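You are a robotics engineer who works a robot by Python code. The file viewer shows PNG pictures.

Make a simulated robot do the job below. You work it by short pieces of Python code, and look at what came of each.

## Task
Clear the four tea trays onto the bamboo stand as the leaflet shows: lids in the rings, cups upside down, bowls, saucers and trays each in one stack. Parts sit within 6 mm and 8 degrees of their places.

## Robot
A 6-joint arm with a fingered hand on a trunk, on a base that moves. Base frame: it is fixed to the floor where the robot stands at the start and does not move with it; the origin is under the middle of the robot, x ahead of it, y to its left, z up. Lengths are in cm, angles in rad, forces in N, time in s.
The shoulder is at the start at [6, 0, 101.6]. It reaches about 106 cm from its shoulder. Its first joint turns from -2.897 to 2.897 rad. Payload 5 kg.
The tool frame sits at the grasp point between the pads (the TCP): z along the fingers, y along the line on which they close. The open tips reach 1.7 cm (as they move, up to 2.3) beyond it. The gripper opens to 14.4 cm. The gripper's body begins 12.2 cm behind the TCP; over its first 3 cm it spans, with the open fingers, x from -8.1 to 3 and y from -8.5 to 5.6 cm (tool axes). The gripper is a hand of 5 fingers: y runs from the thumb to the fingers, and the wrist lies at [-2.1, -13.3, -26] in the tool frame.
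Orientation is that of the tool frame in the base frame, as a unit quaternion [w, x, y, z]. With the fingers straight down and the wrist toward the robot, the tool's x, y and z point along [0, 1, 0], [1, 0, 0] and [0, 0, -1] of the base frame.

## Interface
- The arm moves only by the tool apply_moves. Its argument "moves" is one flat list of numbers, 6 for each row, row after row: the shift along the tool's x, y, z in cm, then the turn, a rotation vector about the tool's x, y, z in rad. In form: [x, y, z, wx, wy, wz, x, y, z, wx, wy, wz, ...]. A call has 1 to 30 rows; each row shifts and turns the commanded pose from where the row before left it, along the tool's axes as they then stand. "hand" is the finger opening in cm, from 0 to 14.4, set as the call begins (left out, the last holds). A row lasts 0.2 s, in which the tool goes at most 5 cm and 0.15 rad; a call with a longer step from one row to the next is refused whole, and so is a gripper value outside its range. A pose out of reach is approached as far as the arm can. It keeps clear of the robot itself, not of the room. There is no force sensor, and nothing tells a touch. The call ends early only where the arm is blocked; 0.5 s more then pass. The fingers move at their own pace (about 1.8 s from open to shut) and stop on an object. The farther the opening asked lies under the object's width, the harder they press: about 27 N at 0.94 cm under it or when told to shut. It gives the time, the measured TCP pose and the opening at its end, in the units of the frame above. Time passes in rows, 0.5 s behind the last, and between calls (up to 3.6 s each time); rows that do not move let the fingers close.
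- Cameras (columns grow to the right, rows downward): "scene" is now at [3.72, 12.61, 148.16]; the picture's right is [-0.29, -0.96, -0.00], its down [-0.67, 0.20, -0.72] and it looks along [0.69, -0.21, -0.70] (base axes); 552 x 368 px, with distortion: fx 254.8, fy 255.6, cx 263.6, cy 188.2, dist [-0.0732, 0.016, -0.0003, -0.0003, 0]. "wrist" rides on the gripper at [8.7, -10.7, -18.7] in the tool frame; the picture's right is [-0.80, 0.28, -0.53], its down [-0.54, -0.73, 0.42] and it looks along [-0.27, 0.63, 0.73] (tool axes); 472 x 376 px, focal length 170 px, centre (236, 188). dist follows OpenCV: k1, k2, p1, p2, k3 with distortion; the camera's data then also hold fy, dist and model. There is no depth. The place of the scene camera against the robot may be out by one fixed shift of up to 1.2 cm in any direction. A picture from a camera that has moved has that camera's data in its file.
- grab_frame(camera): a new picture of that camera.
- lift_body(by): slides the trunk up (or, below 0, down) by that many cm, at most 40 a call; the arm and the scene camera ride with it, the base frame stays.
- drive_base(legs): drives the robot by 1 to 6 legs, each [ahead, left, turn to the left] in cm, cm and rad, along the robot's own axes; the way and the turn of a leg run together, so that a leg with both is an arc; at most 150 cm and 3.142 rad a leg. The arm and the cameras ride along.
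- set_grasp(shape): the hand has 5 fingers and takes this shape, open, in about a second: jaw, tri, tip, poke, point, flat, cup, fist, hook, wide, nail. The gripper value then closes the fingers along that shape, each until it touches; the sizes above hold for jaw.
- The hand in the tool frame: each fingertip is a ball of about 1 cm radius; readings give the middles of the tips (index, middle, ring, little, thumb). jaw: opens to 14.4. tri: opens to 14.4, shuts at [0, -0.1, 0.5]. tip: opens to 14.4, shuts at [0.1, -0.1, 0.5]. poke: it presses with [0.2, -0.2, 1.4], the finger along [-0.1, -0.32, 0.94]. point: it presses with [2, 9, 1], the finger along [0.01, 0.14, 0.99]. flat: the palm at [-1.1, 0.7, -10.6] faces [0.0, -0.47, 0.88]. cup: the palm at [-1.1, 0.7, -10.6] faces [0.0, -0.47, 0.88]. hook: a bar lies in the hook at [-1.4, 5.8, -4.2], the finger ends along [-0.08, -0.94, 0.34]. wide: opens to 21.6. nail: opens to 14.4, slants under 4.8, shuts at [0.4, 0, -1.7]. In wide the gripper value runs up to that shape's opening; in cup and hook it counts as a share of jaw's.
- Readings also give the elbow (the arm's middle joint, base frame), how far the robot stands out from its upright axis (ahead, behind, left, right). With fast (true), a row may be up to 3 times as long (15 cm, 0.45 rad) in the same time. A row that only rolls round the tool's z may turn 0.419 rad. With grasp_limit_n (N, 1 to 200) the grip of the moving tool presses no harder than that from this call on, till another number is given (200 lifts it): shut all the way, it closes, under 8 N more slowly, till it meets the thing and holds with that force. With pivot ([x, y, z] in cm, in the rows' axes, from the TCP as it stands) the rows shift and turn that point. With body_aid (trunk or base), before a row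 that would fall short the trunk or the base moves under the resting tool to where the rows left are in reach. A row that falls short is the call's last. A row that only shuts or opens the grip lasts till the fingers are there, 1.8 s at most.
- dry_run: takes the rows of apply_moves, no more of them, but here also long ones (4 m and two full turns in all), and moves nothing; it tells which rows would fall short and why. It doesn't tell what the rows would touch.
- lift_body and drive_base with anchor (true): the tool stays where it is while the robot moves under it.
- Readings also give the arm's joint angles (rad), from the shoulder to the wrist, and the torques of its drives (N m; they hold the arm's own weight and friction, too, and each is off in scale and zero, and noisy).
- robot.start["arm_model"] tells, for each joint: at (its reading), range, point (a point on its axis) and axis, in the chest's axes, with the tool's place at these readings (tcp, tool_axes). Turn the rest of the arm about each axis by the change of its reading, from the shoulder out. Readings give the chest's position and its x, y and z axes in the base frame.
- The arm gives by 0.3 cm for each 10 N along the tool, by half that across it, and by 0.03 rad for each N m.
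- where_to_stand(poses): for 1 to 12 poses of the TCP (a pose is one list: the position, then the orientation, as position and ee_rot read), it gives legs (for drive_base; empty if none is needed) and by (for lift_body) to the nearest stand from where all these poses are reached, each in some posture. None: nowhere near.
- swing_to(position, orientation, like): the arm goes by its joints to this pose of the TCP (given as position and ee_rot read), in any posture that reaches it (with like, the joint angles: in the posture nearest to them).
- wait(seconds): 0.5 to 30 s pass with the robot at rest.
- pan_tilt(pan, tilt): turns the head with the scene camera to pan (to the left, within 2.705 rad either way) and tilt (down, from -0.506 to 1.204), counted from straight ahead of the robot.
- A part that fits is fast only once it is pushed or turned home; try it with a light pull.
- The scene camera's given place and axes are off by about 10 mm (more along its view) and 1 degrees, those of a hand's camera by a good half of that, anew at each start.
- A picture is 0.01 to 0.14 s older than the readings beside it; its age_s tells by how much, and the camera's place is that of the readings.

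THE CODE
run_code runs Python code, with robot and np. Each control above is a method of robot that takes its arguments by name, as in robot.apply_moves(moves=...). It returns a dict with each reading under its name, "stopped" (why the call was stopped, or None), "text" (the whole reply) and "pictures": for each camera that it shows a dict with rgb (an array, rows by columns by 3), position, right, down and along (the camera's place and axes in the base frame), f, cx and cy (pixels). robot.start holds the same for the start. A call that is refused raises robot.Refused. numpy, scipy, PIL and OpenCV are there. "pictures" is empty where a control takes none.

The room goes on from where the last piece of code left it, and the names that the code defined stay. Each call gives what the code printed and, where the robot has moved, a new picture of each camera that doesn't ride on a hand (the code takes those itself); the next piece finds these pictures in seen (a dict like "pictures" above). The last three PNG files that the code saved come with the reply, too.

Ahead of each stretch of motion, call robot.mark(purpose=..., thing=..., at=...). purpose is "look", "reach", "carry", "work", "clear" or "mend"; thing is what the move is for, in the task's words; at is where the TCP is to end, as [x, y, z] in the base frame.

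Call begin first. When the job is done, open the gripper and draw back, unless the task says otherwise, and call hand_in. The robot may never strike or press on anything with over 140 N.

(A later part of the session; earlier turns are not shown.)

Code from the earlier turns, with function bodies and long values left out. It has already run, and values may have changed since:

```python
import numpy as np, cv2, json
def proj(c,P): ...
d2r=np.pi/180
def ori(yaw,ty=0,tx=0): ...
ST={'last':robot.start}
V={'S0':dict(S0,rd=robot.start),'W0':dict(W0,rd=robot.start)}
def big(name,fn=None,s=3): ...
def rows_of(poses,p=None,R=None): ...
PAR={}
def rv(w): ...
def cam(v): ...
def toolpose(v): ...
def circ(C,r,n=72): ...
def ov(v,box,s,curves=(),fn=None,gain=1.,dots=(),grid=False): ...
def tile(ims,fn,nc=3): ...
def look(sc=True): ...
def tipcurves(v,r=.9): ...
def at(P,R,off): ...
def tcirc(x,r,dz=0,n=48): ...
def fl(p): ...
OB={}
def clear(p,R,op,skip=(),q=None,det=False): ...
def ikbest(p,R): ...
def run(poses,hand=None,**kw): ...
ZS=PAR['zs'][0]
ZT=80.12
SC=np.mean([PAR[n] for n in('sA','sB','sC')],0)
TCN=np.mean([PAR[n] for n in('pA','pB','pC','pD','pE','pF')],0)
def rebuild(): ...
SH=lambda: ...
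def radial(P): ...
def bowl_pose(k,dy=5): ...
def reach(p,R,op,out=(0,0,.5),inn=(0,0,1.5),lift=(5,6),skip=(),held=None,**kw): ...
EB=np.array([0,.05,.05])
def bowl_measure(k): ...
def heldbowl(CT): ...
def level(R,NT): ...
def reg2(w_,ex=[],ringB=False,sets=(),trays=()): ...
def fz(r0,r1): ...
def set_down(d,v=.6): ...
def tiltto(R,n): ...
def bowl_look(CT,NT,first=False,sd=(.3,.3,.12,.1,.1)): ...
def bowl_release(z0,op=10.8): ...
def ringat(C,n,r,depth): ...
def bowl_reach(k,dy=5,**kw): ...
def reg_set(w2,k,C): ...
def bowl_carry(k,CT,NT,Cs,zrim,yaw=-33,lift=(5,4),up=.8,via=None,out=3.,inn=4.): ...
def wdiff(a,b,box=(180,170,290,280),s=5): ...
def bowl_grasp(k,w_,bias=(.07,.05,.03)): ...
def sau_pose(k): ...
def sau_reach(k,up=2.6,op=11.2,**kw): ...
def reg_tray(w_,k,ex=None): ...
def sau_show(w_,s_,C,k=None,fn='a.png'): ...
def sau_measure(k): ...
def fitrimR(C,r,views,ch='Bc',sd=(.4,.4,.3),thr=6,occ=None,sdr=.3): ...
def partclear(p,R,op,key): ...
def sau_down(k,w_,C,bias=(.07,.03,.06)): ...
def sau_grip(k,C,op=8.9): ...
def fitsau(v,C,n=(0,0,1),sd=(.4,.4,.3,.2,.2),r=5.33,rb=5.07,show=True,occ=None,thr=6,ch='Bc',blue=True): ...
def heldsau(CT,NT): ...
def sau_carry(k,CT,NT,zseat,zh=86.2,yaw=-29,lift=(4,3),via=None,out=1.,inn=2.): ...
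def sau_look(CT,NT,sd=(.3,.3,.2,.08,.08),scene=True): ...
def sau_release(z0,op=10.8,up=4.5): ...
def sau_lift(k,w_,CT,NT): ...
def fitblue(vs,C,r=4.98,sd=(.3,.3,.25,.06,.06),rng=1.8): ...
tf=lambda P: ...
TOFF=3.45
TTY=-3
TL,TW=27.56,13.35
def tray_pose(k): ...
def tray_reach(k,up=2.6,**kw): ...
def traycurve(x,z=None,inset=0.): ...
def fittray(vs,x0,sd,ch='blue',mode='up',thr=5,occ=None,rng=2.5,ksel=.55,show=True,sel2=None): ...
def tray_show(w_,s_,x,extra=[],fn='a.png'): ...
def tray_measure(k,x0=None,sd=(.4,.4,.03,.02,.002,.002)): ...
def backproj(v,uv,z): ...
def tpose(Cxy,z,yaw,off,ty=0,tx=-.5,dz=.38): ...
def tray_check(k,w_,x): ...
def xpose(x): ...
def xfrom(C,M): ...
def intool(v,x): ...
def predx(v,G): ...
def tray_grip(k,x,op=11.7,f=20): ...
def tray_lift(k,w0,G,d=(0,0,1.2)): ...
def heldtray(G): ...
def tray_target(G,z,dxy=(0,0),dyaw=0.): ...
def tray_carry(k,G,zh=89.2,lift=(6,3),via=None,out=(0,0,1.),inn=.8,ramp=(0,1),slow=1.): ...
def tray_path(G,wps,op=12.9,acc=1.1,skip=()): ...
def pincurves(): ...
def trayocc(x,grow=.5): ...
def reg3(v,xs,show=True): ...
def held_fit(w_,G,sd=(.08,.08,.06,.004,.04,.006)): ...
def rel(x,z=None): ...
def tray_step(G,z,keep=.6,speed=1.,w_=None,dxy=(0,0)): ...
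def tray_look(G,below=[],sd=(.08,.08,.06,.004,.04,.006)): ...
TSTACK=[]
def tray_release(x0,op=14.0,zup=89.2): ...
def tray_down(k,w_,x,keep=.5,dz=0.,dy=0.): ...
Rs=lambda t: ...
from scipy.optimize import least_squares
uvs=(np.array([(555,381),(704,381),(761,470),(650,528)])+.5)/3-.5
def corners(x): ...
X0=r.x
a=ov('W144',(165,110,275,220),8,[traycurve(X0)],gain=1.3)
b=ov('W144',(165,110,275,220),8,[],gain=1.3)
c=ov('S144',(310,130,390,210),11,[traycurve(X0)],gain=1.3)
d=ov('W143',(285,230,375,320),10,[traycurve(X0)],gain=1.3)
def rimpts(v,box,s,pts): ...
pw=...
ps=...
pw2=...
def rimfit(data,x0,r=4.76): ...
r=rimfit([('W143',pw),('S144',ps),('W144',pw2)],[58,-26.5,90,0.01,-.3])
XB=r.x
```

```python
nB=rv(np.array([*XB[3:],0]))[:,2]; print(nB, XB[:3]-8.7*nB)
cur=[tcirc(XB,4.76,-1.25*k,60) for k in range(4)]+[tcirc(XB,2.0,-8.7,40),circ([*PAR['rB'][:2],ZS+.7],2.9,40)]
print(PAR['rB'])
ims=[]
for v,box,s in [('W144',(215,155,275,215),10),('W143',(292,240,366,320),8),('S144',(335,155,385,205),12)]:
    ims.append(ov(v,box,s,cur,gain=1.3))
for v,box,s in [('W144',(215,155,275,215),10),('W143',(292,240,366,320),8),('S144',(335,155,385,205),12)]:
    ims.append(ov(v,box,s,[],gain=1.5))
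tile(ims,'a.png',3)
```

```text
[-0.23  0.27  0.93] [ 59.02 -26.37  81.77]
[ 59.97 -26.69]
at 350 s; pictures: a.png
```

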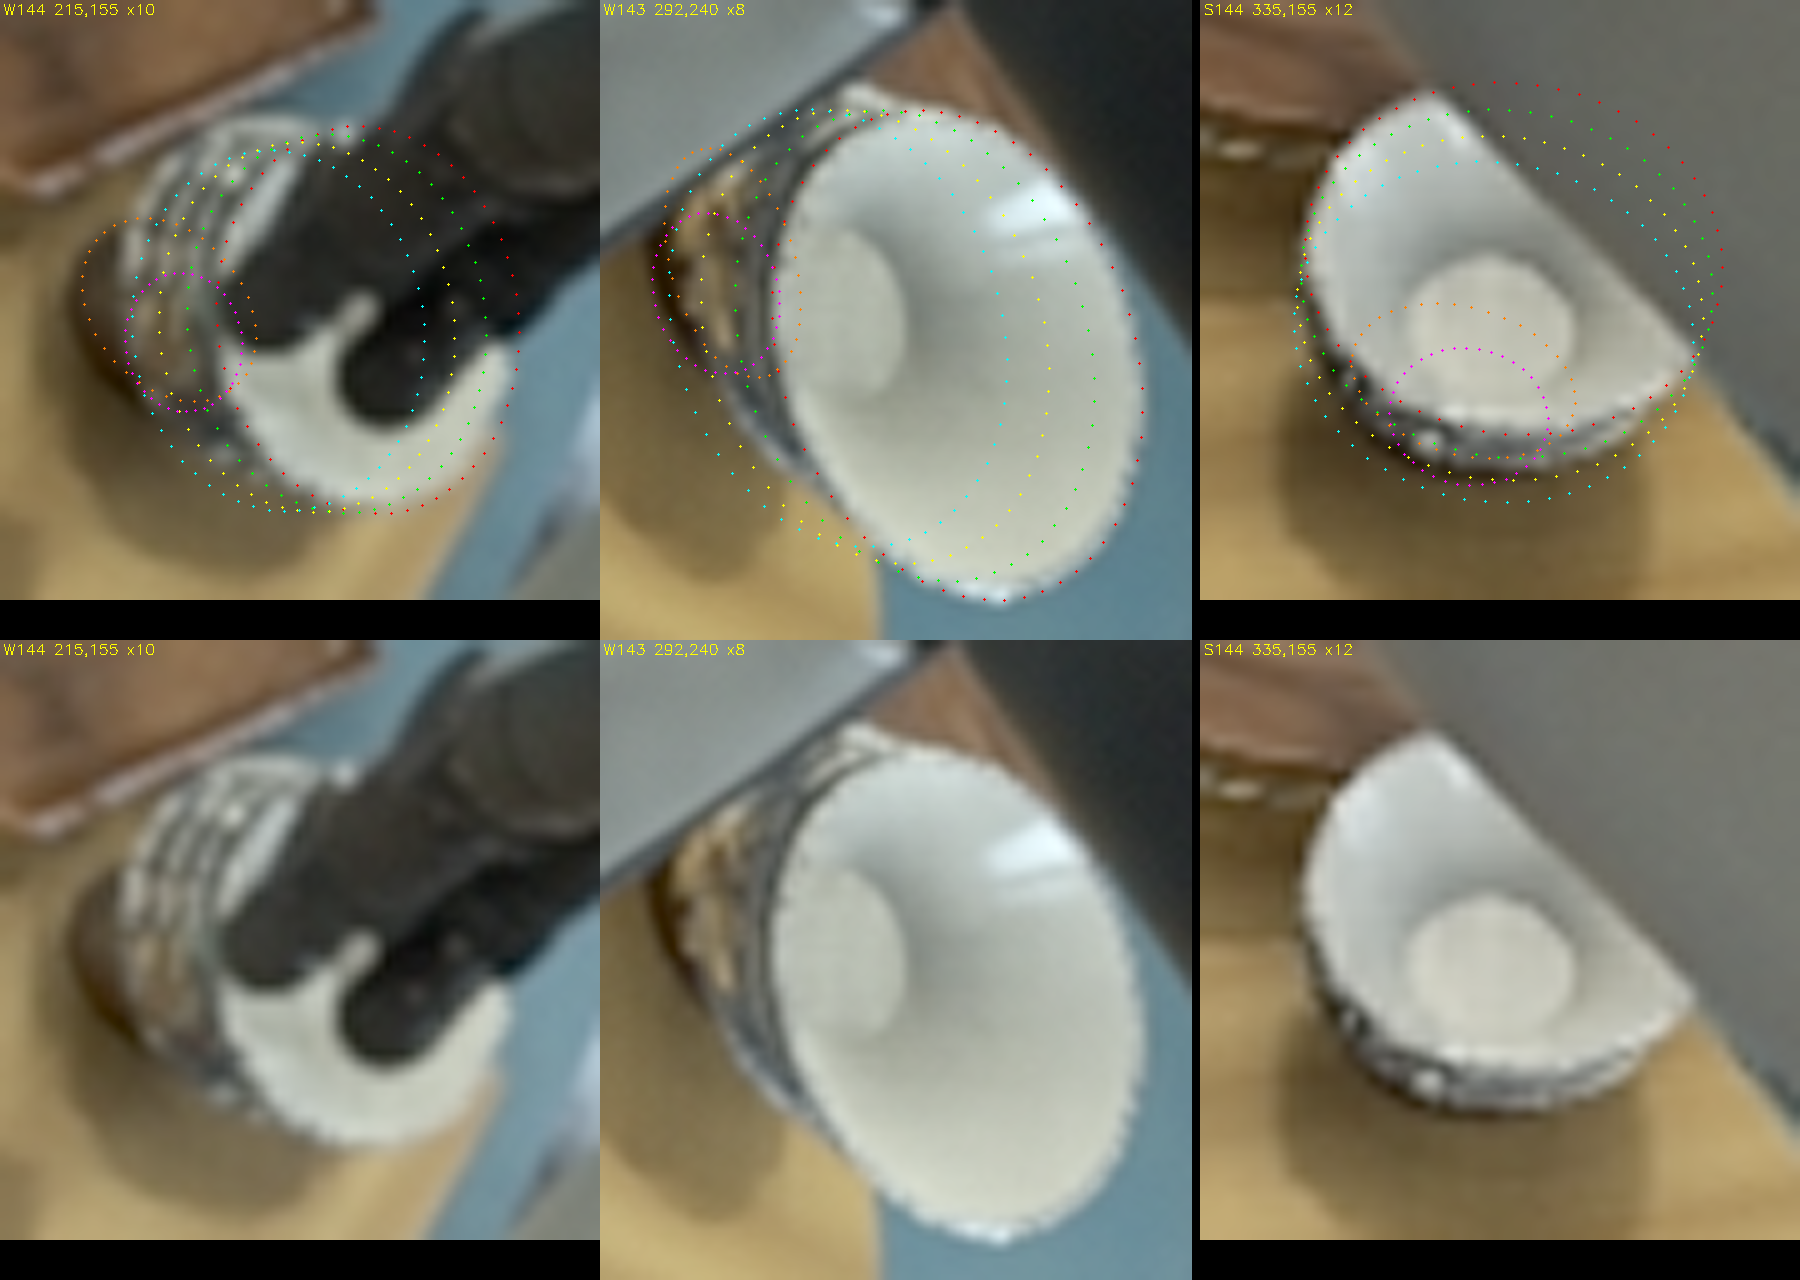

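```python
for k,v in OB.items(): print(k, v if not callable(v) else 'fn')
print(TOFF,TTY,TCN,TSTACK)
for n in range(132,145):
    v=f'W{n}'
    if v in V:
        rd=V[v]['rd']; print(v,np.round(toolpose(v)[0],2),rd['opening'],rd.get('time'))
print(V['W144']['rd'].keys())
```

```text
table fn
stand fn
pA fn
pB fn
pC fn
pD fn
pE fn
pF fn
sA fn
sB fn
sC fn
lid1 fn
tray1 fn
lid2 fn
tray2 fn
lid3 fn
lid4 fn
rB fn
leaflet fn
wall fn
sideboard fn
pcup1 fn
pcup2 fn
pcup3 fn
pcup4 fn
stackB fn
stackS fn
stackT fn
3.45 -3 [58.51  1.41] [('W135', array([58.42,  1.47, 83.14, -1.63, -0.01, -0.01]))]
W132 [58.39 -1.96 87.76] 12.8 317.5
W133 [58.31 -1.88 85.63] 12.8 318.5
W134 [58.36 -1.91 83.46] 12.81 319.4
W135 [58.13 -2.03 89.47] 13.78 322.3
W136 [ 60.29 -58.24  84.53] 13.53 327.0
W137 [ 60.17 -58.3   81.99] 13.53 332.5
W138 [ 60.17 -58.3   81.99] 13.53 332.5
W139 [ 60.18 -58.21  81.99] 13.12 339.9
W140 [ 60.16 -58.35  83.12] 13.12 340.8
W141 [ 60.16 -58.35  83.12] 13.12 340.8
W142 [58.03 -1.97 89.69] 11.6 346.2
W143 [58.02 -1.98 89.64] 11.6 346.2
W144 [59.13 -7.04 99.01] 11.61 350.0
dict_keys(['stopped', 'time', 'position', 'ee_rot', 'opening', 'shape', 'fingertips', 'joint angles', 'joint torques', 'elbow', "joints allow a turn about the tool's z of", 'trunk travel left (down, up)', 'robot x, y, heading', 'stands out', 'chest position', 'chest axes', 'head pan, tilt'])
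at 350 s; pictures: none, as the robot has not moved
```

```python
for n in (134,137,139,140,144): print(n,V[f'W{n}']['rd']['opening'],np.array(V[f'W{n}']['rd']['fingertips'])[[0,1,4]].tolist())
reg3('W144',[TSTACK[0][1],X0]); 
XF=fittray(['W144'],X0,(.6,.6,.4,.04,.05,.05),ch='GR',thr=4,ksel=5,rng=3.)
ov('W144',(165,110,275,220),8,[traycurve(XF)],'a.png',gain=1.3,dots=ST['dots']['W144'])
C,M=xpose(XF); print(M[:,2]); print(corners(XF))
def botz(x,xy):
    C,M=xpose(x); n=M[:,2]; B=C-1.5*n; return B[2]-(n[:2]@(np.array(xy)-B[:2]))/n[2]
print([round(botz(XF,PAR[m]),2) for m in('sA','sB','sC')], traycurve(XF,-1.5,1.1)[:,2].min())
```

```text
134 12.81 [[1.35, 7.25, 0.63], [-1.17, 7.31, 0.53], [-0.02, -7.52, 0.41]]
137 13.53 [[1.16, 8.11, 0.54], [-1.23, 8.15, 0.48], [-0.05, -8.19, 0.3]]
139 13.12 [[1.1, 7.54, 0.62], [-1.2, 7.53, 0.59], [-0.02, -7.35, 0.54]]
140 13.12 [[1.3, 7.48, 0.59], [-1.2, 7.53, 0.59], [-0.02, -7.35, 0.54]]
144 11.61 [[1.25, 6.88, 0.48], [-1.17, 6.88, 0.48], [0.0, -7.01, 0.36]]
W144 reg [ 0.05 -0.03 -0.05] [-0.    0.03  0.02] [('pE', 7, -0.1, 0.1), ('eBR', 45, 0.1, 0.2), ('eFL', 36, 0.4, 0.6)]
tray [ 69.1  -35.35  83.92] yaw,tilt [-104.68   14.41   -6.45] sd [0.04 0.19 0.17] [0.26 0.27 0.47] [('W144', 76, 0.4, 1.1)]
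[-0.11 -0.25  0.96]
[[ 78.52 -24.38  87.84]
 [ 72.08 -49.64  80.58]
 [ 59.68 -46.31  80.01]
 [ 66.13 -21.05  87.27]]
[np.float64(86.52), np.float64(83.82), np.float64(84.26)] 78.85166351366716
at 350 s; pictures: a.png
```

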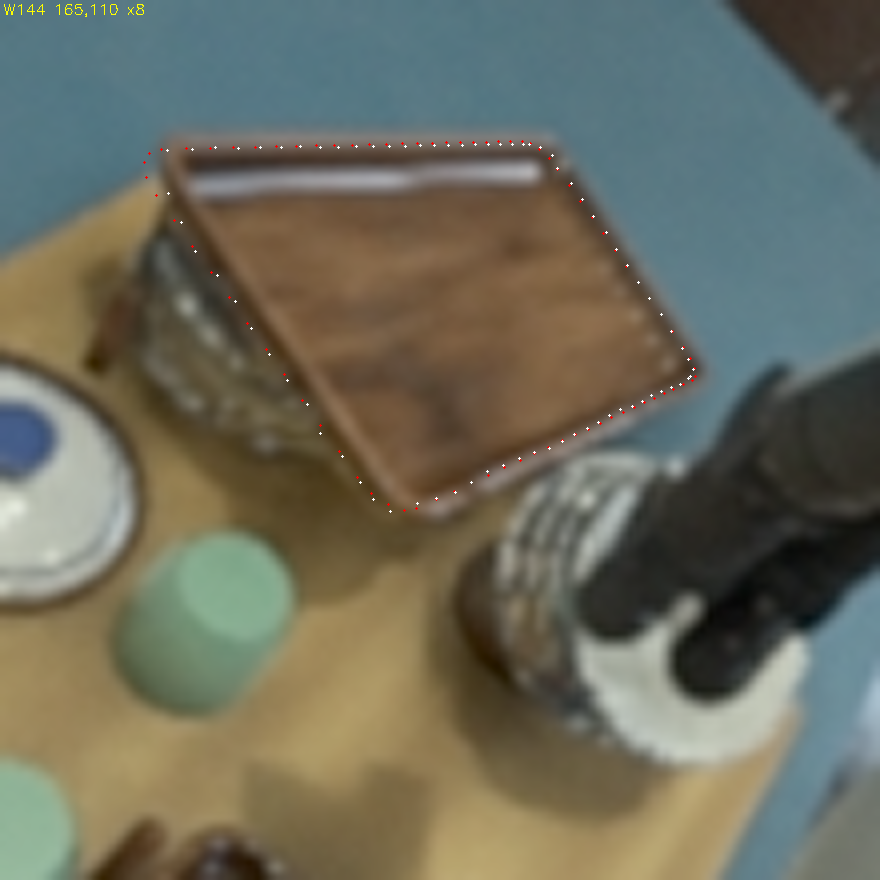

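```python
pt=rimpts('W144',(165,110),8,[(200,134),(300,134),(400,135),(520,136),(590,186),(640,266),(690,340),(690,388),(620,424),(550,461),(470,502),(380,488),(330,412),(280,338),(230,262),(185,195)])
pts_s=rimpts('S144',(310,130),11,np.array([(228,1215),(245,1258),(290,1288),(350,1303),(395,1310)])-[0,900])
def densetray(x):
    P=traycurve(x); Q=np.roll(P,-1,0); t=np.linspace(0,1,20,endpoint=False)[None,:,None]
    return (P[:,None]*(1-t)+Q[:,None]*t).reshape(-1,3)
def sdist(U,u):
    d=u[:,None]-U[None]; j=(d**2).sum(2).argmin(1); t=np.roll(U,-1,0)[j]-np.roll(U,1,0)[j]; t/=np.linalg.norm(t,axis=1,keepdims=True); e=u-U[j]
    return e[:,0]*t[:,1]-e[:,1]*t[:,0]
def trayman(data,x0,phys=True):
    def f(x):
        P=densetray(x); r=[w*sdist(proj(cam(v),P),u) for v,u,w in data]
        if phys: r.append([(traycurve(x,-1.5,1.1)[:,2].min()-ZT)/.4])
        return np.concatenate(r)
    return least_squares(f,x0,x_scale=[1,1,1,.1,.1,.1],jac='3-point')
for ph in (False,True):
    r=trayman([('W144',pt,1),('S144',pts_s,.7)],X0,ph); XF=r.x; print(XF[:3],XF[3:]/d2r,r.fun.round(1))
    print([round(botz(XF,PAR[m]),2) for m in('sA','sB','sC')], traycurve(XF,-1.5,1.1)[:,2].min(), min(botz(XF,q[:2]) for q in circ([*SC,0],5.3,60)))
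ov('W144',(165,110,275,220),8,[traycurve(XF)],'a.png',gain=1.3,dots=pt)
```

```text
[ 68.57 -34.53  85.24] [-104.6    14.43   -9.21] [-0.1  0.   0.2  0.5 -0.2  0.  -0.2  0.4  0.3  0.1 -0.   0.1  0.2  0.1  0.2  0.1 -0.6 -0.5 -0.1 -0.2 -0. ]
[np.float64(88.08), np.float64(85.33), np.float64(85.35)] 79.79061425934536 84.61985014172498
[ 68.56 -34.4   85.37] [-104.5    14.5    -8.99] [-0.   0.1  0.3  0.5 -0.1  0.1 -0.   0.4  0.4  0.2  0.1  0.1  0.2  0.1  0.2  0.2 -0.5 -0.5 -0.3 -0.3 -0.2 -0.4]
[np.float64(88.16), np.float64(85.41), np.float64(85.46)] 79.94038317500785 84.7183310610458
at 350 s; pictures: a.png
```

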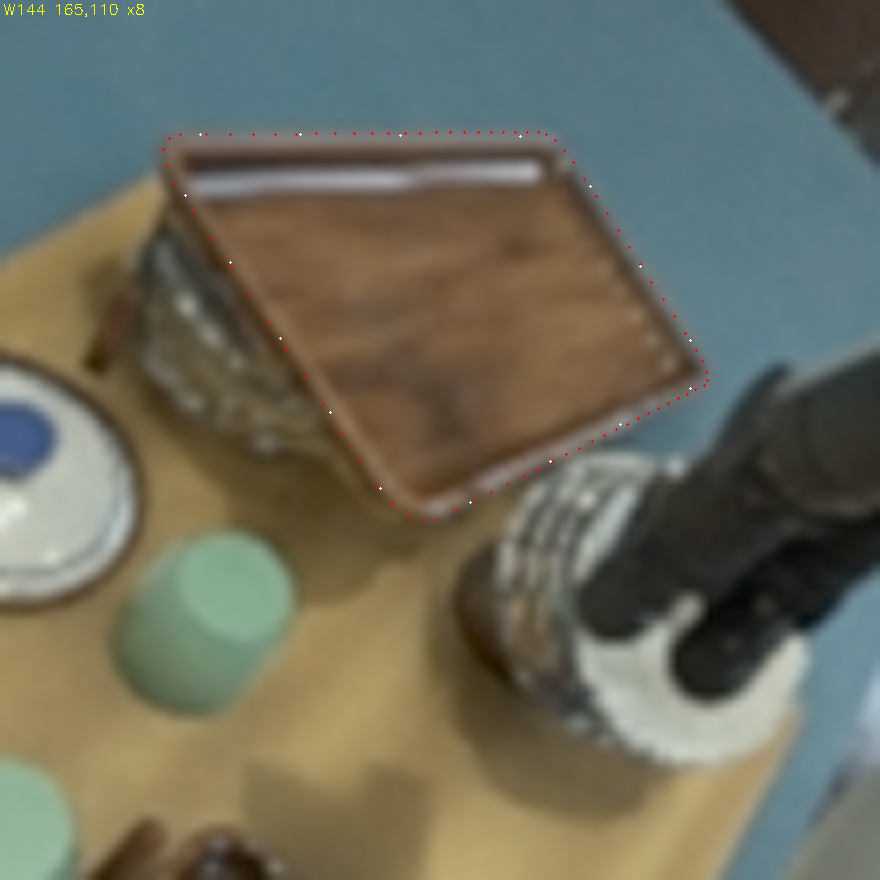

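```python
def sd_box(P,C,M,h):
    q=np.abs((P-C)@M)-h; return np.linalg.norm(np.maximum(q,0),axis=1)+np.minimum(q.max(1),0)
def setfallen(x):
    C,M=xpose(x); OB['trayF']=lambda P,C=C,M=M:sd_box(P,C-.45*M[:,2],M,np.array([TL/2,TW/2,.45]))
setfallen(XF)
def sd_cyl(P,C,n,r,h0,h1):
    d=P-C; a=d@n; rr=np.linalg.norm(d-a[:,None]*n,axis=1); q=np.c_[rr-r,np.maximum(a-h1,h0-a)]
    return np.linalg.norm(np.maximum(q,0),axis=1)+np.minimum(q.max(1),0)
OBB0=OB['stackB']
OB['stackL']=lambda P:np.minimum(sd_cyl(P,XB[:3],nB,4.85,-2,0.05),sd_cyl(P,np.array([58.9,-25.6,87.5]),np.array([-.12,.14,.983]),5.1,-3.5,1))
def tposeX(x,off=TOFF,dz=.2,dy=0.,ty=TTY,tx=-.5,s=90):
    C,M=xpose(x); T_=rv(np.array([x[4],x[5],0.])); yaw=np.degrees(x[3])+s
    R0_=T_@ori(yaw,0,0); R=T_@ori(yaw,ty,tx)
    return at(C-R0_[:,0]*off+R0_[:,1]*dy,R,[0,.05,dz]),R
p,R=tposeX(XF); nF=xpose(XF)[1][:,2]; print(p,R,EB)
q=ikbest(p,R); print(q); print(clear(p,R,14.4,q=q,det=True)); print(clear(p,R,14.4,skip=('trayF',),q=q,det=True))
ps=reach(p+nF*2.8-EB,R,14.4,out=(0,0,0),inn=nF*2.5,lift=(0,7),via=[(64,-30,101)])
print([pp.round(1).tolist() for pp,_ in ps]); print(robot.dry_run(moves=rows_of(ps[:30]))['text'][:200])
```

```text
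[ 67.69 -37.64  84.6 ] [[ 0.24  0.96  0.15]
 [ 0.94 -0.26  0.2 ]
 [ 0.23  0.1  -0.97]] [0.   0.05 0.05]
[ 0.93  0.44  0.    1.61  0.66  0.93 -1.4 ]
[(0.53, 'trayF', 'indextip'), (1.53, 'stand', 'thumbtip'), (2.24, 'table', 'thumbtip')]
[(1.53, 'stand', 'thumbtip'), (2.24, 'table', 'thumbtip'), (2.6, 'stackB', 'thumbtip')]
 rows 15 ik 0.0 dq [0.15 0.07 0.08 0.16 0.05 0.23] J4max 1.94 J6 0.99 1.6 J7 -1.37 1.09 
    clear [(1.94, 'trayF', 'indextip', 14), (3.24, 'stackB', 'thumbtip', 11), (4.13, 'stackL', 'middletip', 4)] held 
[[59.1, -7.2, 99.0], [59.4, -8.8, 99.1], [60.1, -12.1, 99.2], [60.9, -16.0, 99.2], [61.8, -19.9, 99.1], [62.5, -23.5, 98.8], [63.2, -26.8, 98.4], [63.9, -29.8, 97.8], [64.5, -32.5, 97.0], [65.1, -35.0, 96.0], [65.7, -37.2, 94.6], [66.3, -38.9, 92.4], [66.8, -39.1, 89.9], [67.1, -38.6, 88.1], [67.3, -38.4, 87.2]]
every row is in reach
fingertips at the last pose, as now bent (base frame): [[74.2, -39.0, 87.7], [73.7, -41.3, 87.2], [64.3, -43.0, 94.0], [63.6, -44.7, 94.5], [60.7, -36.5, 86.2]]
at 350 s; pictures: scene
```

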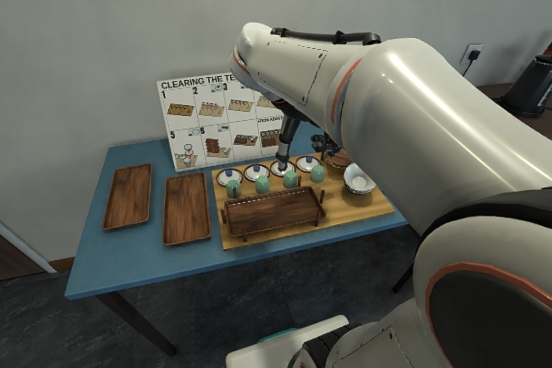

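```python
robot.mark(purpose='mend',thing='fallen tray, to take it off the saucers',at=fl(p))
run(ps,hand=14.4)
w_,s_=look()
ov(w_,(0,0,472,376),3,[traycurve(XF),tcirc(XB,4.76)]+tipcurves(w_),'a.png',gain=1.25); big(s_,'b.png',3)
```

```text
t 354.1 p [67.37, -38.54, 87.21] err [ 0.11 -0.15 -0.01] rot [ 0.03 -0.1  -0.14] open 13.76 J [0.946, 0.424, 0.0, 1.564, 0.597, 0.986, -1.363] tau [-0.02, -28.29, 0.14, -16.84, 2.05, 0.28, -0.09]
view 145: tool [ 67.25 -38.49  87.13] err [-0.  -0.1 -0.1] rot [ 0.1  -0.12 -0.05] tips [1.28, 7.9, 0.55] [-1.22, 8.22, 0.47] [0.01, -8.23, 0.28]
at 356 s; pictures: scene, a.png, b.png
```

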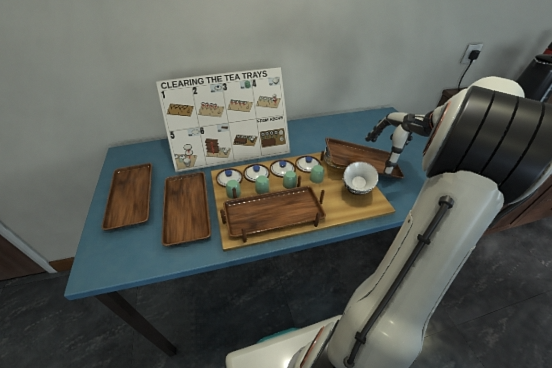

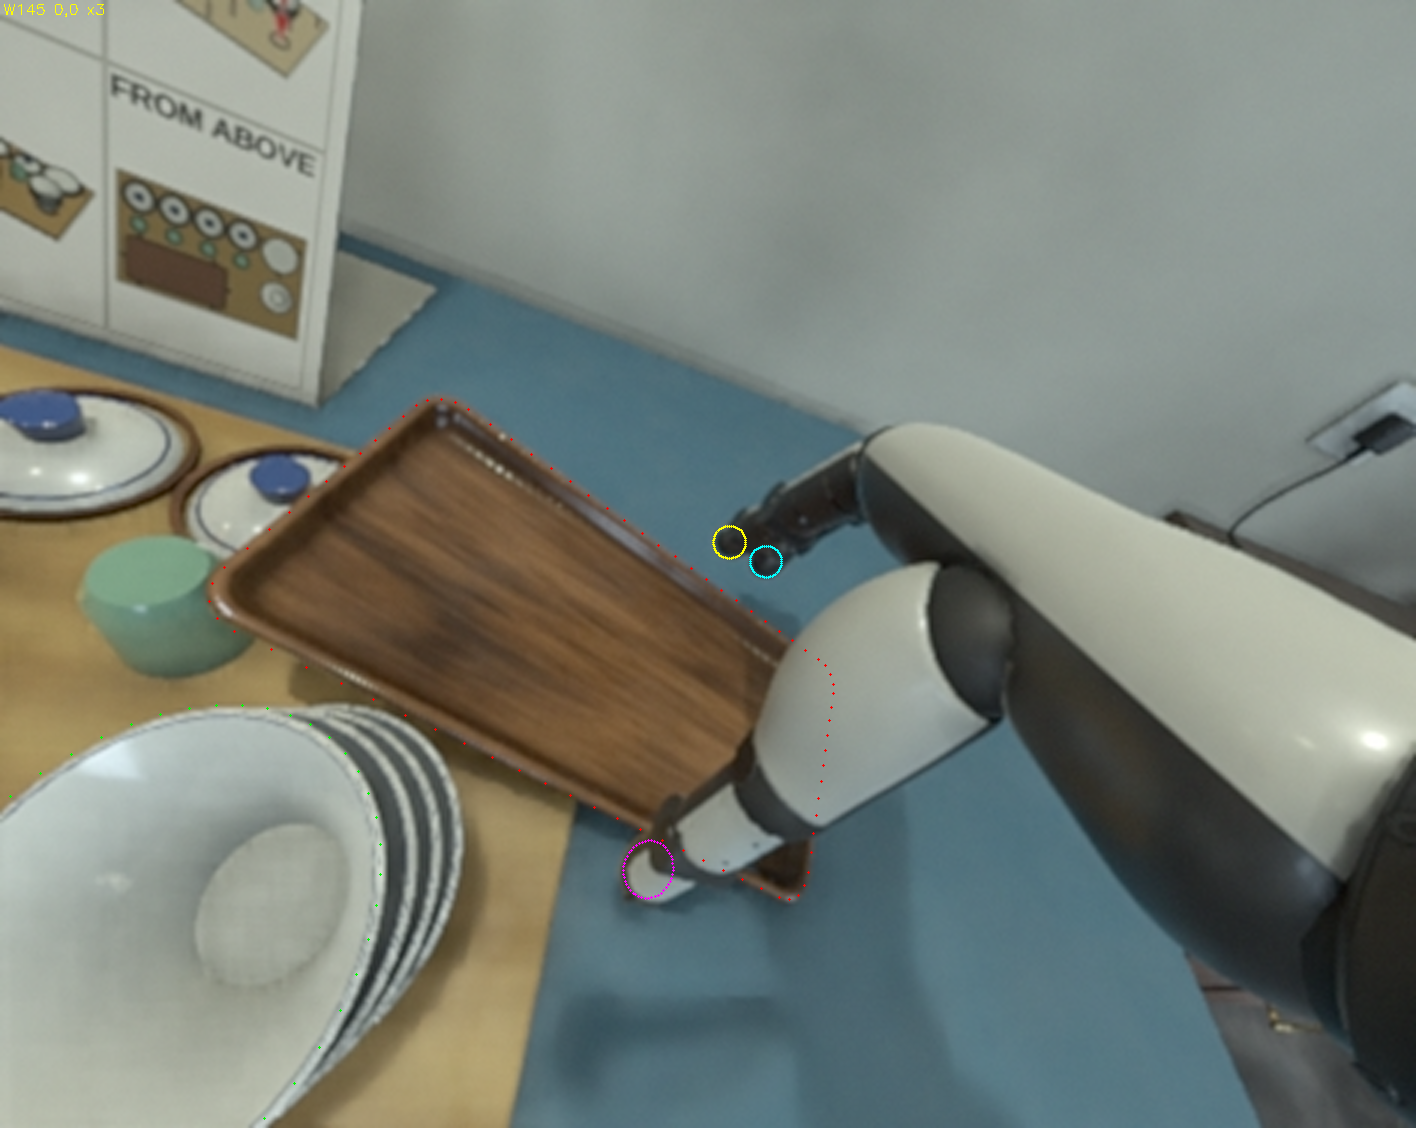

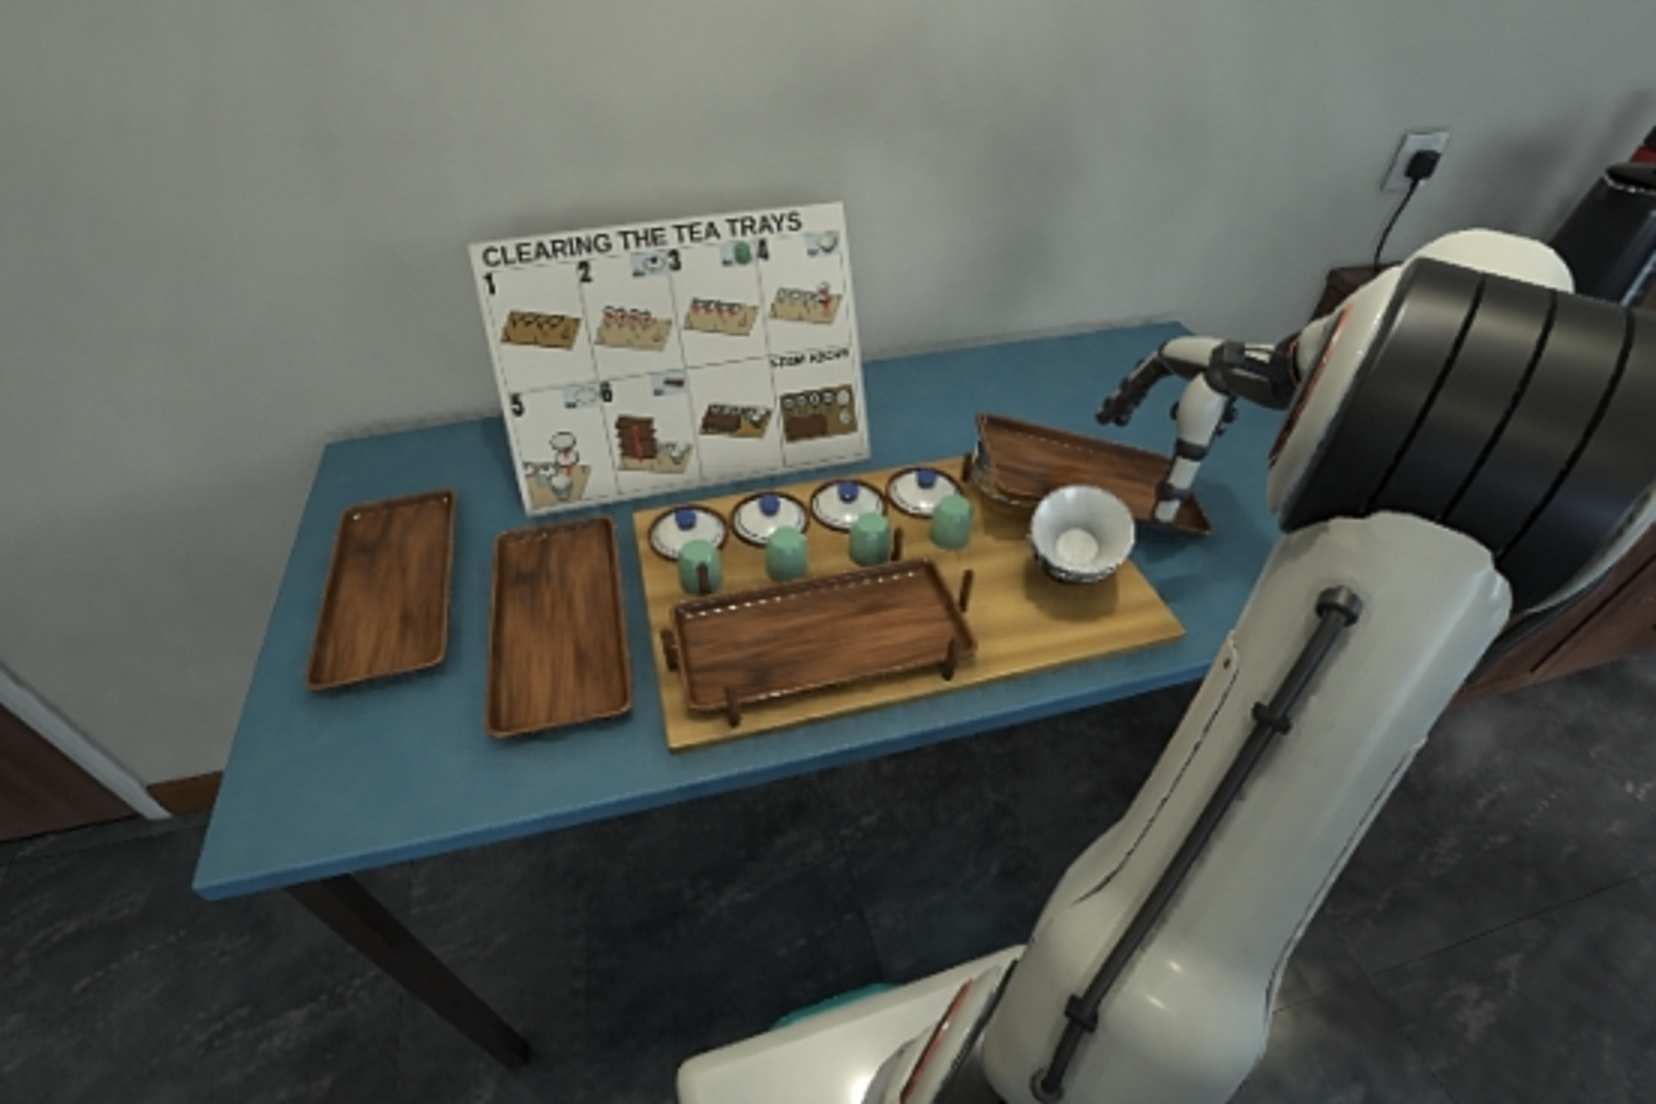

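```python
x1=fittray([w_],XF,(.3,.3,.3,.02,.02,.02),ch='blue',ksel=.55)
d1=ST['dots'][w_]
x2=fittray([w_],XF,(.3,.3,.3,.02,.02,.02),ch='GR',thr=4,ksel=.55)
d2=ST['dots'][w_]
ov(w_,(60,120,290,310),6,[traycurve(x1),traycurve(x2)],'a.png',gain=1.3,dots=d2)
ov(w_,(0,220,170,376),8,[],'b.png',gain=1.)
ov(s_,(315,125,415,205),12,[traycurve(x1),traycurve(x2)],'c.png',gain=1.2)
```

```text
tray [ 68.53 -34.41  85.53] yaw,tilt [-104.59   15.04   -8.46] sd [0.04 0.05 0.04] [0.28 0.45 0.35] [('W145', 44, 0.1, 1.1)]
tray [ 68.69 -34.24  85.12] yaw,tilt [-105.01   14.82   -8.6 ] sd [0.05 0.06 0.07] [0.29 0.47 0.46] [('W145', 44, -0.0, 1.2)]
at 356 s; pictures: a.png, b.png, c.png
```

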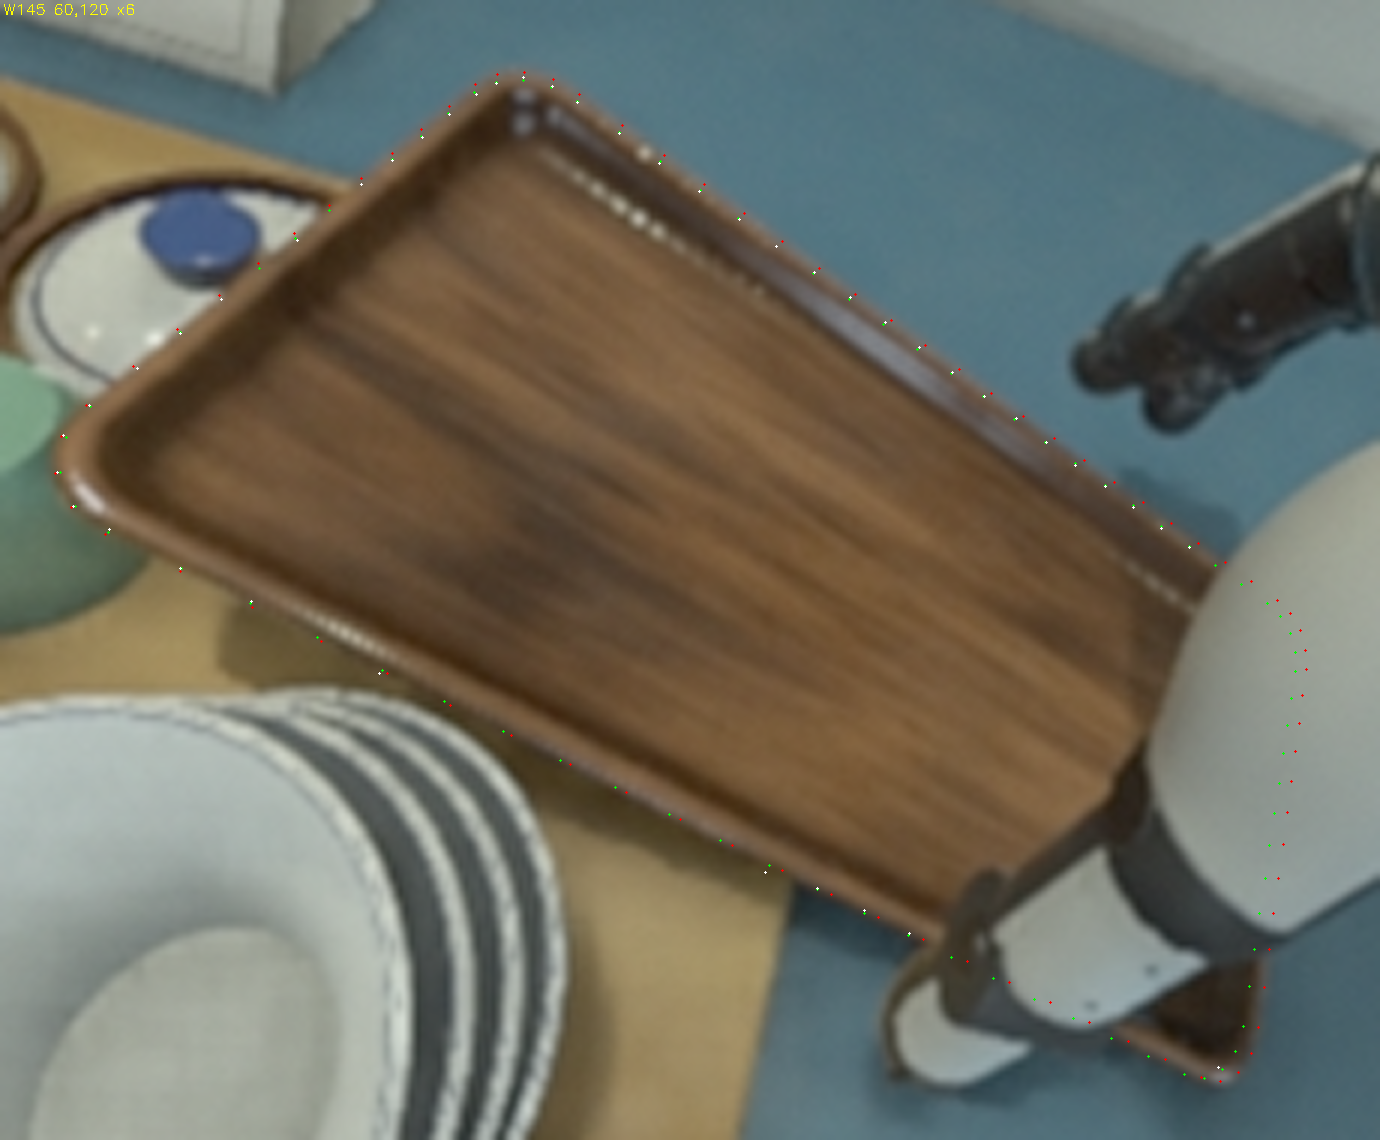

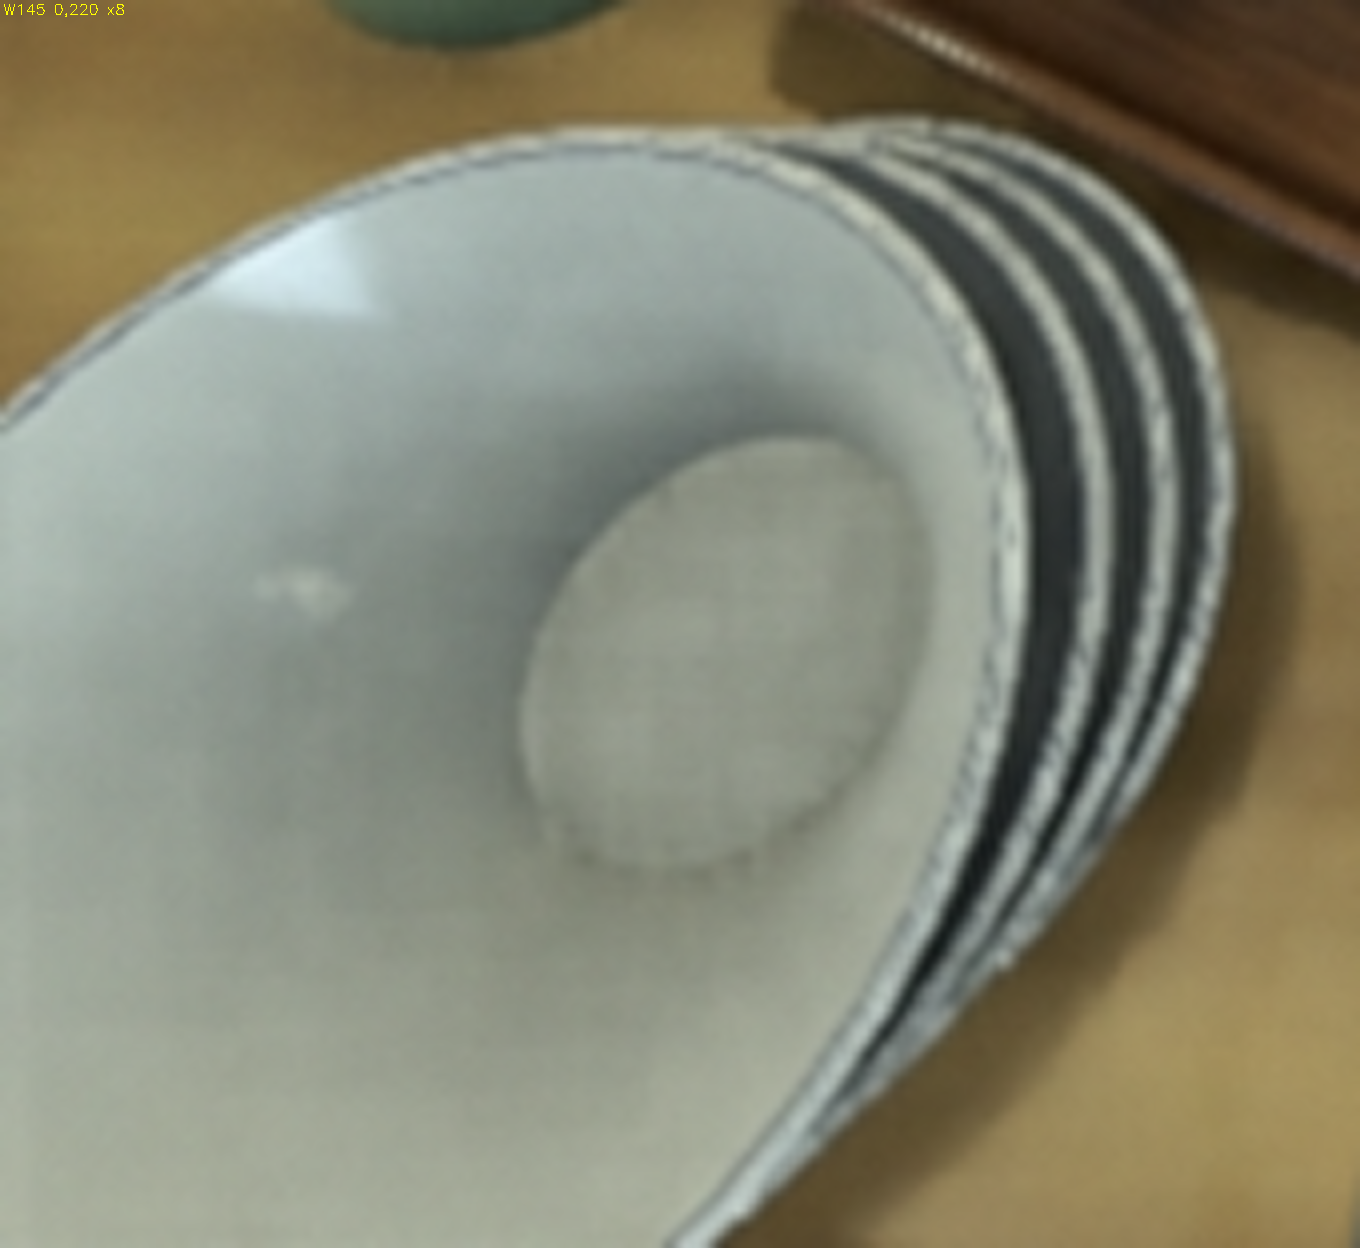

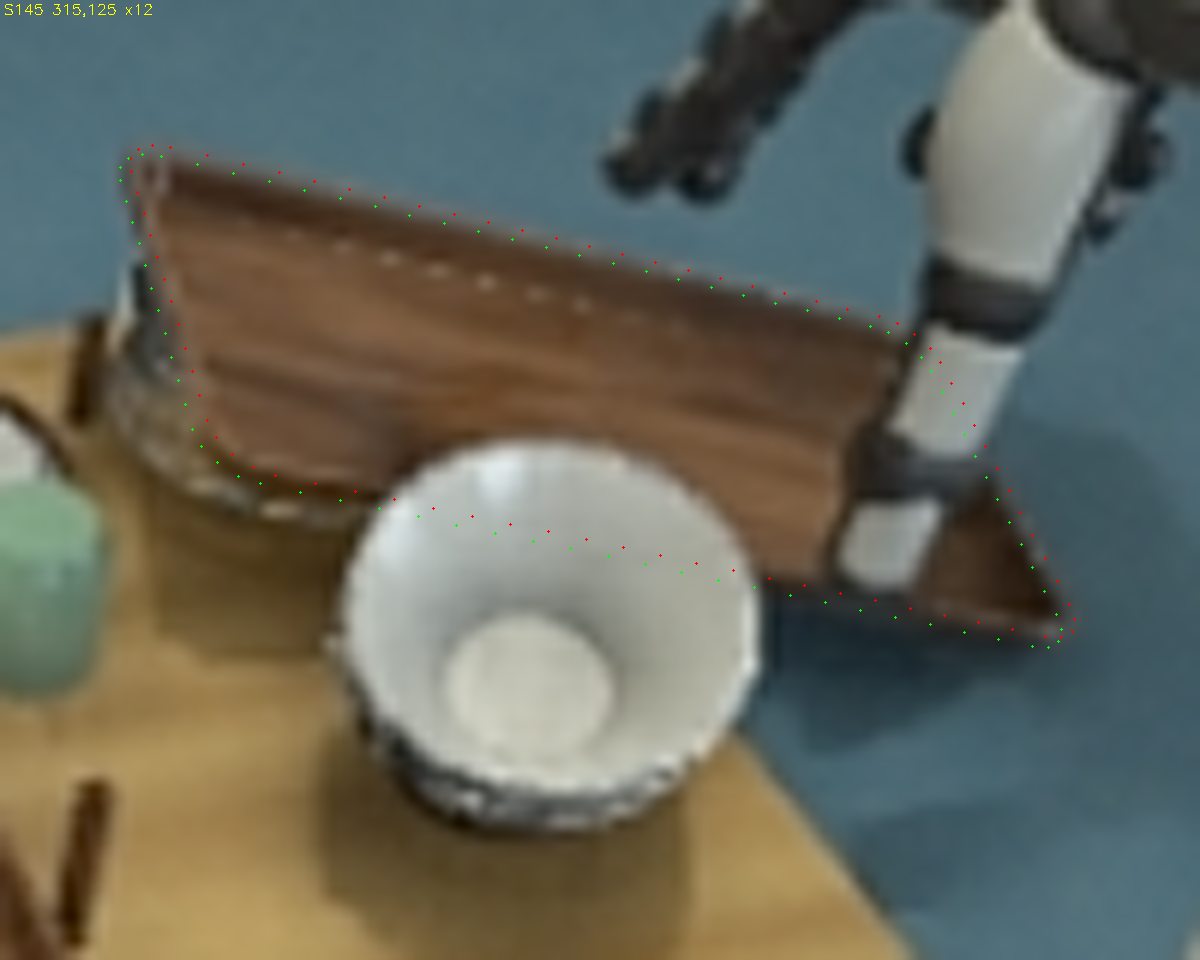

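```python
im=V[w_]['rgb'].astype(float)
def bluebg(u,x):
    c0=proj(cam(w_),x[:3]); U=proj(cam(w_),densetray(x)); j=((u[:,None]-U[None])**2).sum(2).argmin(1); t=np.roll(U,-1,0)[j]-np.roll(U,1,0)[j]; n=np.c_[t[:,1],-t[:,0]]; n/=np.linalg.norm(n,axis=1,keepdims=True)
    n*=np.sign(((u-c0)*n).sum(1))[:,None]; o=np.round(u+3*n).astype(int); px=im[o[:,1],o[:,0]]; return px[:,2]>px[:,0]+15
db=d1[bluebg(d1,x1)]; print(len(db))
pm=rimpts(w_,(60,120),6,[(292,236),(218,297),(135,365),(88,403),(56,470),(108,531),(180,570),(250,604),(380,672),(445,705),(560,762),(670,818),(770,868)])
r=trayman([(w_,db,1),(w_,pm,1),('W144',pt,.7)],x1,True); XF=r.x; print(XF[:3],XF[3:]/d2r,r.fun.round(1))
print([round(botz(XF,PAR[m]),2) for m in('sA','sB','sC')], traycurve(XF,-1.5,1.1)[:,2].min(), min(botz(XF,q[:2]) for q in circ([*SC,0],5.3,60)))
setfallen(XF)
B4=rimpts(w_,(0,220),8,[(5,405),(150,300),(300,205),(450,145),(600,124),(750,150),(850,195),(950,280),(1010,400),(1030,540),(1010,720),(950,900),(860,1060),(700,1240)])
B3=rimpts(w_,(0,220),8,[(850,140),(950,180),(1040,265),(1100,400),(1115,520),(1095,680),(1040,830),(970,950)])
B2=rimpts(w_,(0,220),8,[(930,140),(1030,180),(1120,270),(1170,390),(1180,510),(1160,660),(1100,790),(1040,900)])
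B1=rimpts(w_,(0,220),8,[(850,122),(930,116),(1020,135),(1110,185),(1190,275),(1232,400),(1238,500),(1215,640),(1170,745),(1110,840)])
ps5=rimpts(s_,(315,125),12,[(342,630),(360,550),(420,475),(500,442),(560,436),(650,460),(730,535),(762,630),(740,710),(670,775),(580,800),(480,790),(400,745),(358,690)])
def rimman(data,x0,r=4.76,prior=None):
    def f(x):
        P=tcirc(x,r,0,720); res=[w*sdist(proj(cam(v),P),u) for v,u,w in data]
        if prior is not None: res.append(prior(x))
        return np.concatenate(res)
    return least_squares(f,x0,x_scale=[1,1,1,.2,.2],jac='3-point')
r=rimman([(w_,B4,.5),('W143',pw,1),(s_,ps5,1),('W144',pw2,.7)],XB); XB=r.x; print(XB[:3],XB[3:]/d2r,r.fun.round(1))
# lower bowls: their feet lie near the ring's middle
XBS={4:XB}
for k,B in((3,B3),(2,B2),(1,B1)):
    def prior(x):
        n=rv(np.array([x[3],x[4],0]))[:,2]; F=x[:3]-4.95*n
        return np.r_[(F[:2]-PAR['rB'])/1.0,(F[2]-(ZS+.25+1.25*(k-1)))/.2]
    r=rimman([(w_,B,.5)],XBS[k+1]+[.6,-.6,-1.1,0,0],prior=prior); XBS[k]=r.x
for k in(1,2,3,4):
    x=XBS[k]; n=rv(np.array([x[3],x[4],0]))[:,2]; print(k,x[:3],'lean',np.degrees(n[:2]),'foot',x[:3]-4.95*n,'to tray',OB['trayF'](tcirc(x,4.76)).min())
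ov(w_,(0,220,170,376),7,[tcirc(XBS[k],4.76,0,150) for k in(1,2,3,4)],'a.png')
ov('W144',(215,155,275,215),14,[tcirc(XBS[k],4.76,0,100) for k in(1,2,3,4)],'b.png',gain=1.3)
```

```text
31
[ 68.53 -34.37  85.49] [-104.98   14.59   -8.88] [-0.1  0.1  0.1  0.2  0.2  0.2 -0.  -0.  -0.1 -0.2 -0.2 -0.1 -0.1 -0.1  0.   0.   0.   0.1  0.  -0.1 -0.4 -0.2  0.1  0.   0.  -0.1 -0.2  0.3  0.5 -0.4 -0.4
  0.1  0.1  0.1  0.   0.1  0.5  0.   0.2 -0.2 -0.3 -0.2 -0.3 -0.3  0.4  0.3  0.3  0.3  0.1  0.2  0.1  0.5  0.3  0.  -0.2 -0.2 -0.1 -0.1 -0.1 -0.1 -0.1]
[np.float64(88.28), np.float64(85.51), np.float64(85.59)] 80.06193776403694 84.83237542292467
[ 56.98 -24.12  89.82] [-16.21 -14.18] [-0.2  0.4 -0.  -0.2 -0.   0.6  0.7  0.2 -0.  -0.1 -0.3 -0.5 -0.4  0.4  0.2 -0.2 -0.7 -0.4 -0.1 -0.   0.4  0.  -0.1  0.1  0.1 -0.4  1.   0.6  0.3 -0.4  0.2
 -0.2 -0.3 -0.6 -0.5  0.2  0.1 -0.1 -0.2 -0.3 -0.7 -0.8 -0.7  0.1  0.4  0.9  0.3 -0.5 -0.4  0.2  0.3  0.8]
1 [ 58.74 -25.43  86.22] lean [-17.27  14.95] foot [ 60.23 -26.72  81.69] to tray 0.8734444289847176
2 [ 58.15 -25.03  87.39] lean [-16.93  17.06] foot [ 59.61 -26.5   82.9 ] to tray 1.93124696068911
3 [ 57.71 -24.64  88.49] lean [-20.83  17.68] foot [ 59.51 -26.17  84.14] to tray 3.152782670501758
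4 [ 56.98 -24.12  89.82] lean [-13.85  15.83] foot [ 58.17 -25.49  85.22] to tray 4.130216789584322
at 356 s; pictures: a.png, b.png
```

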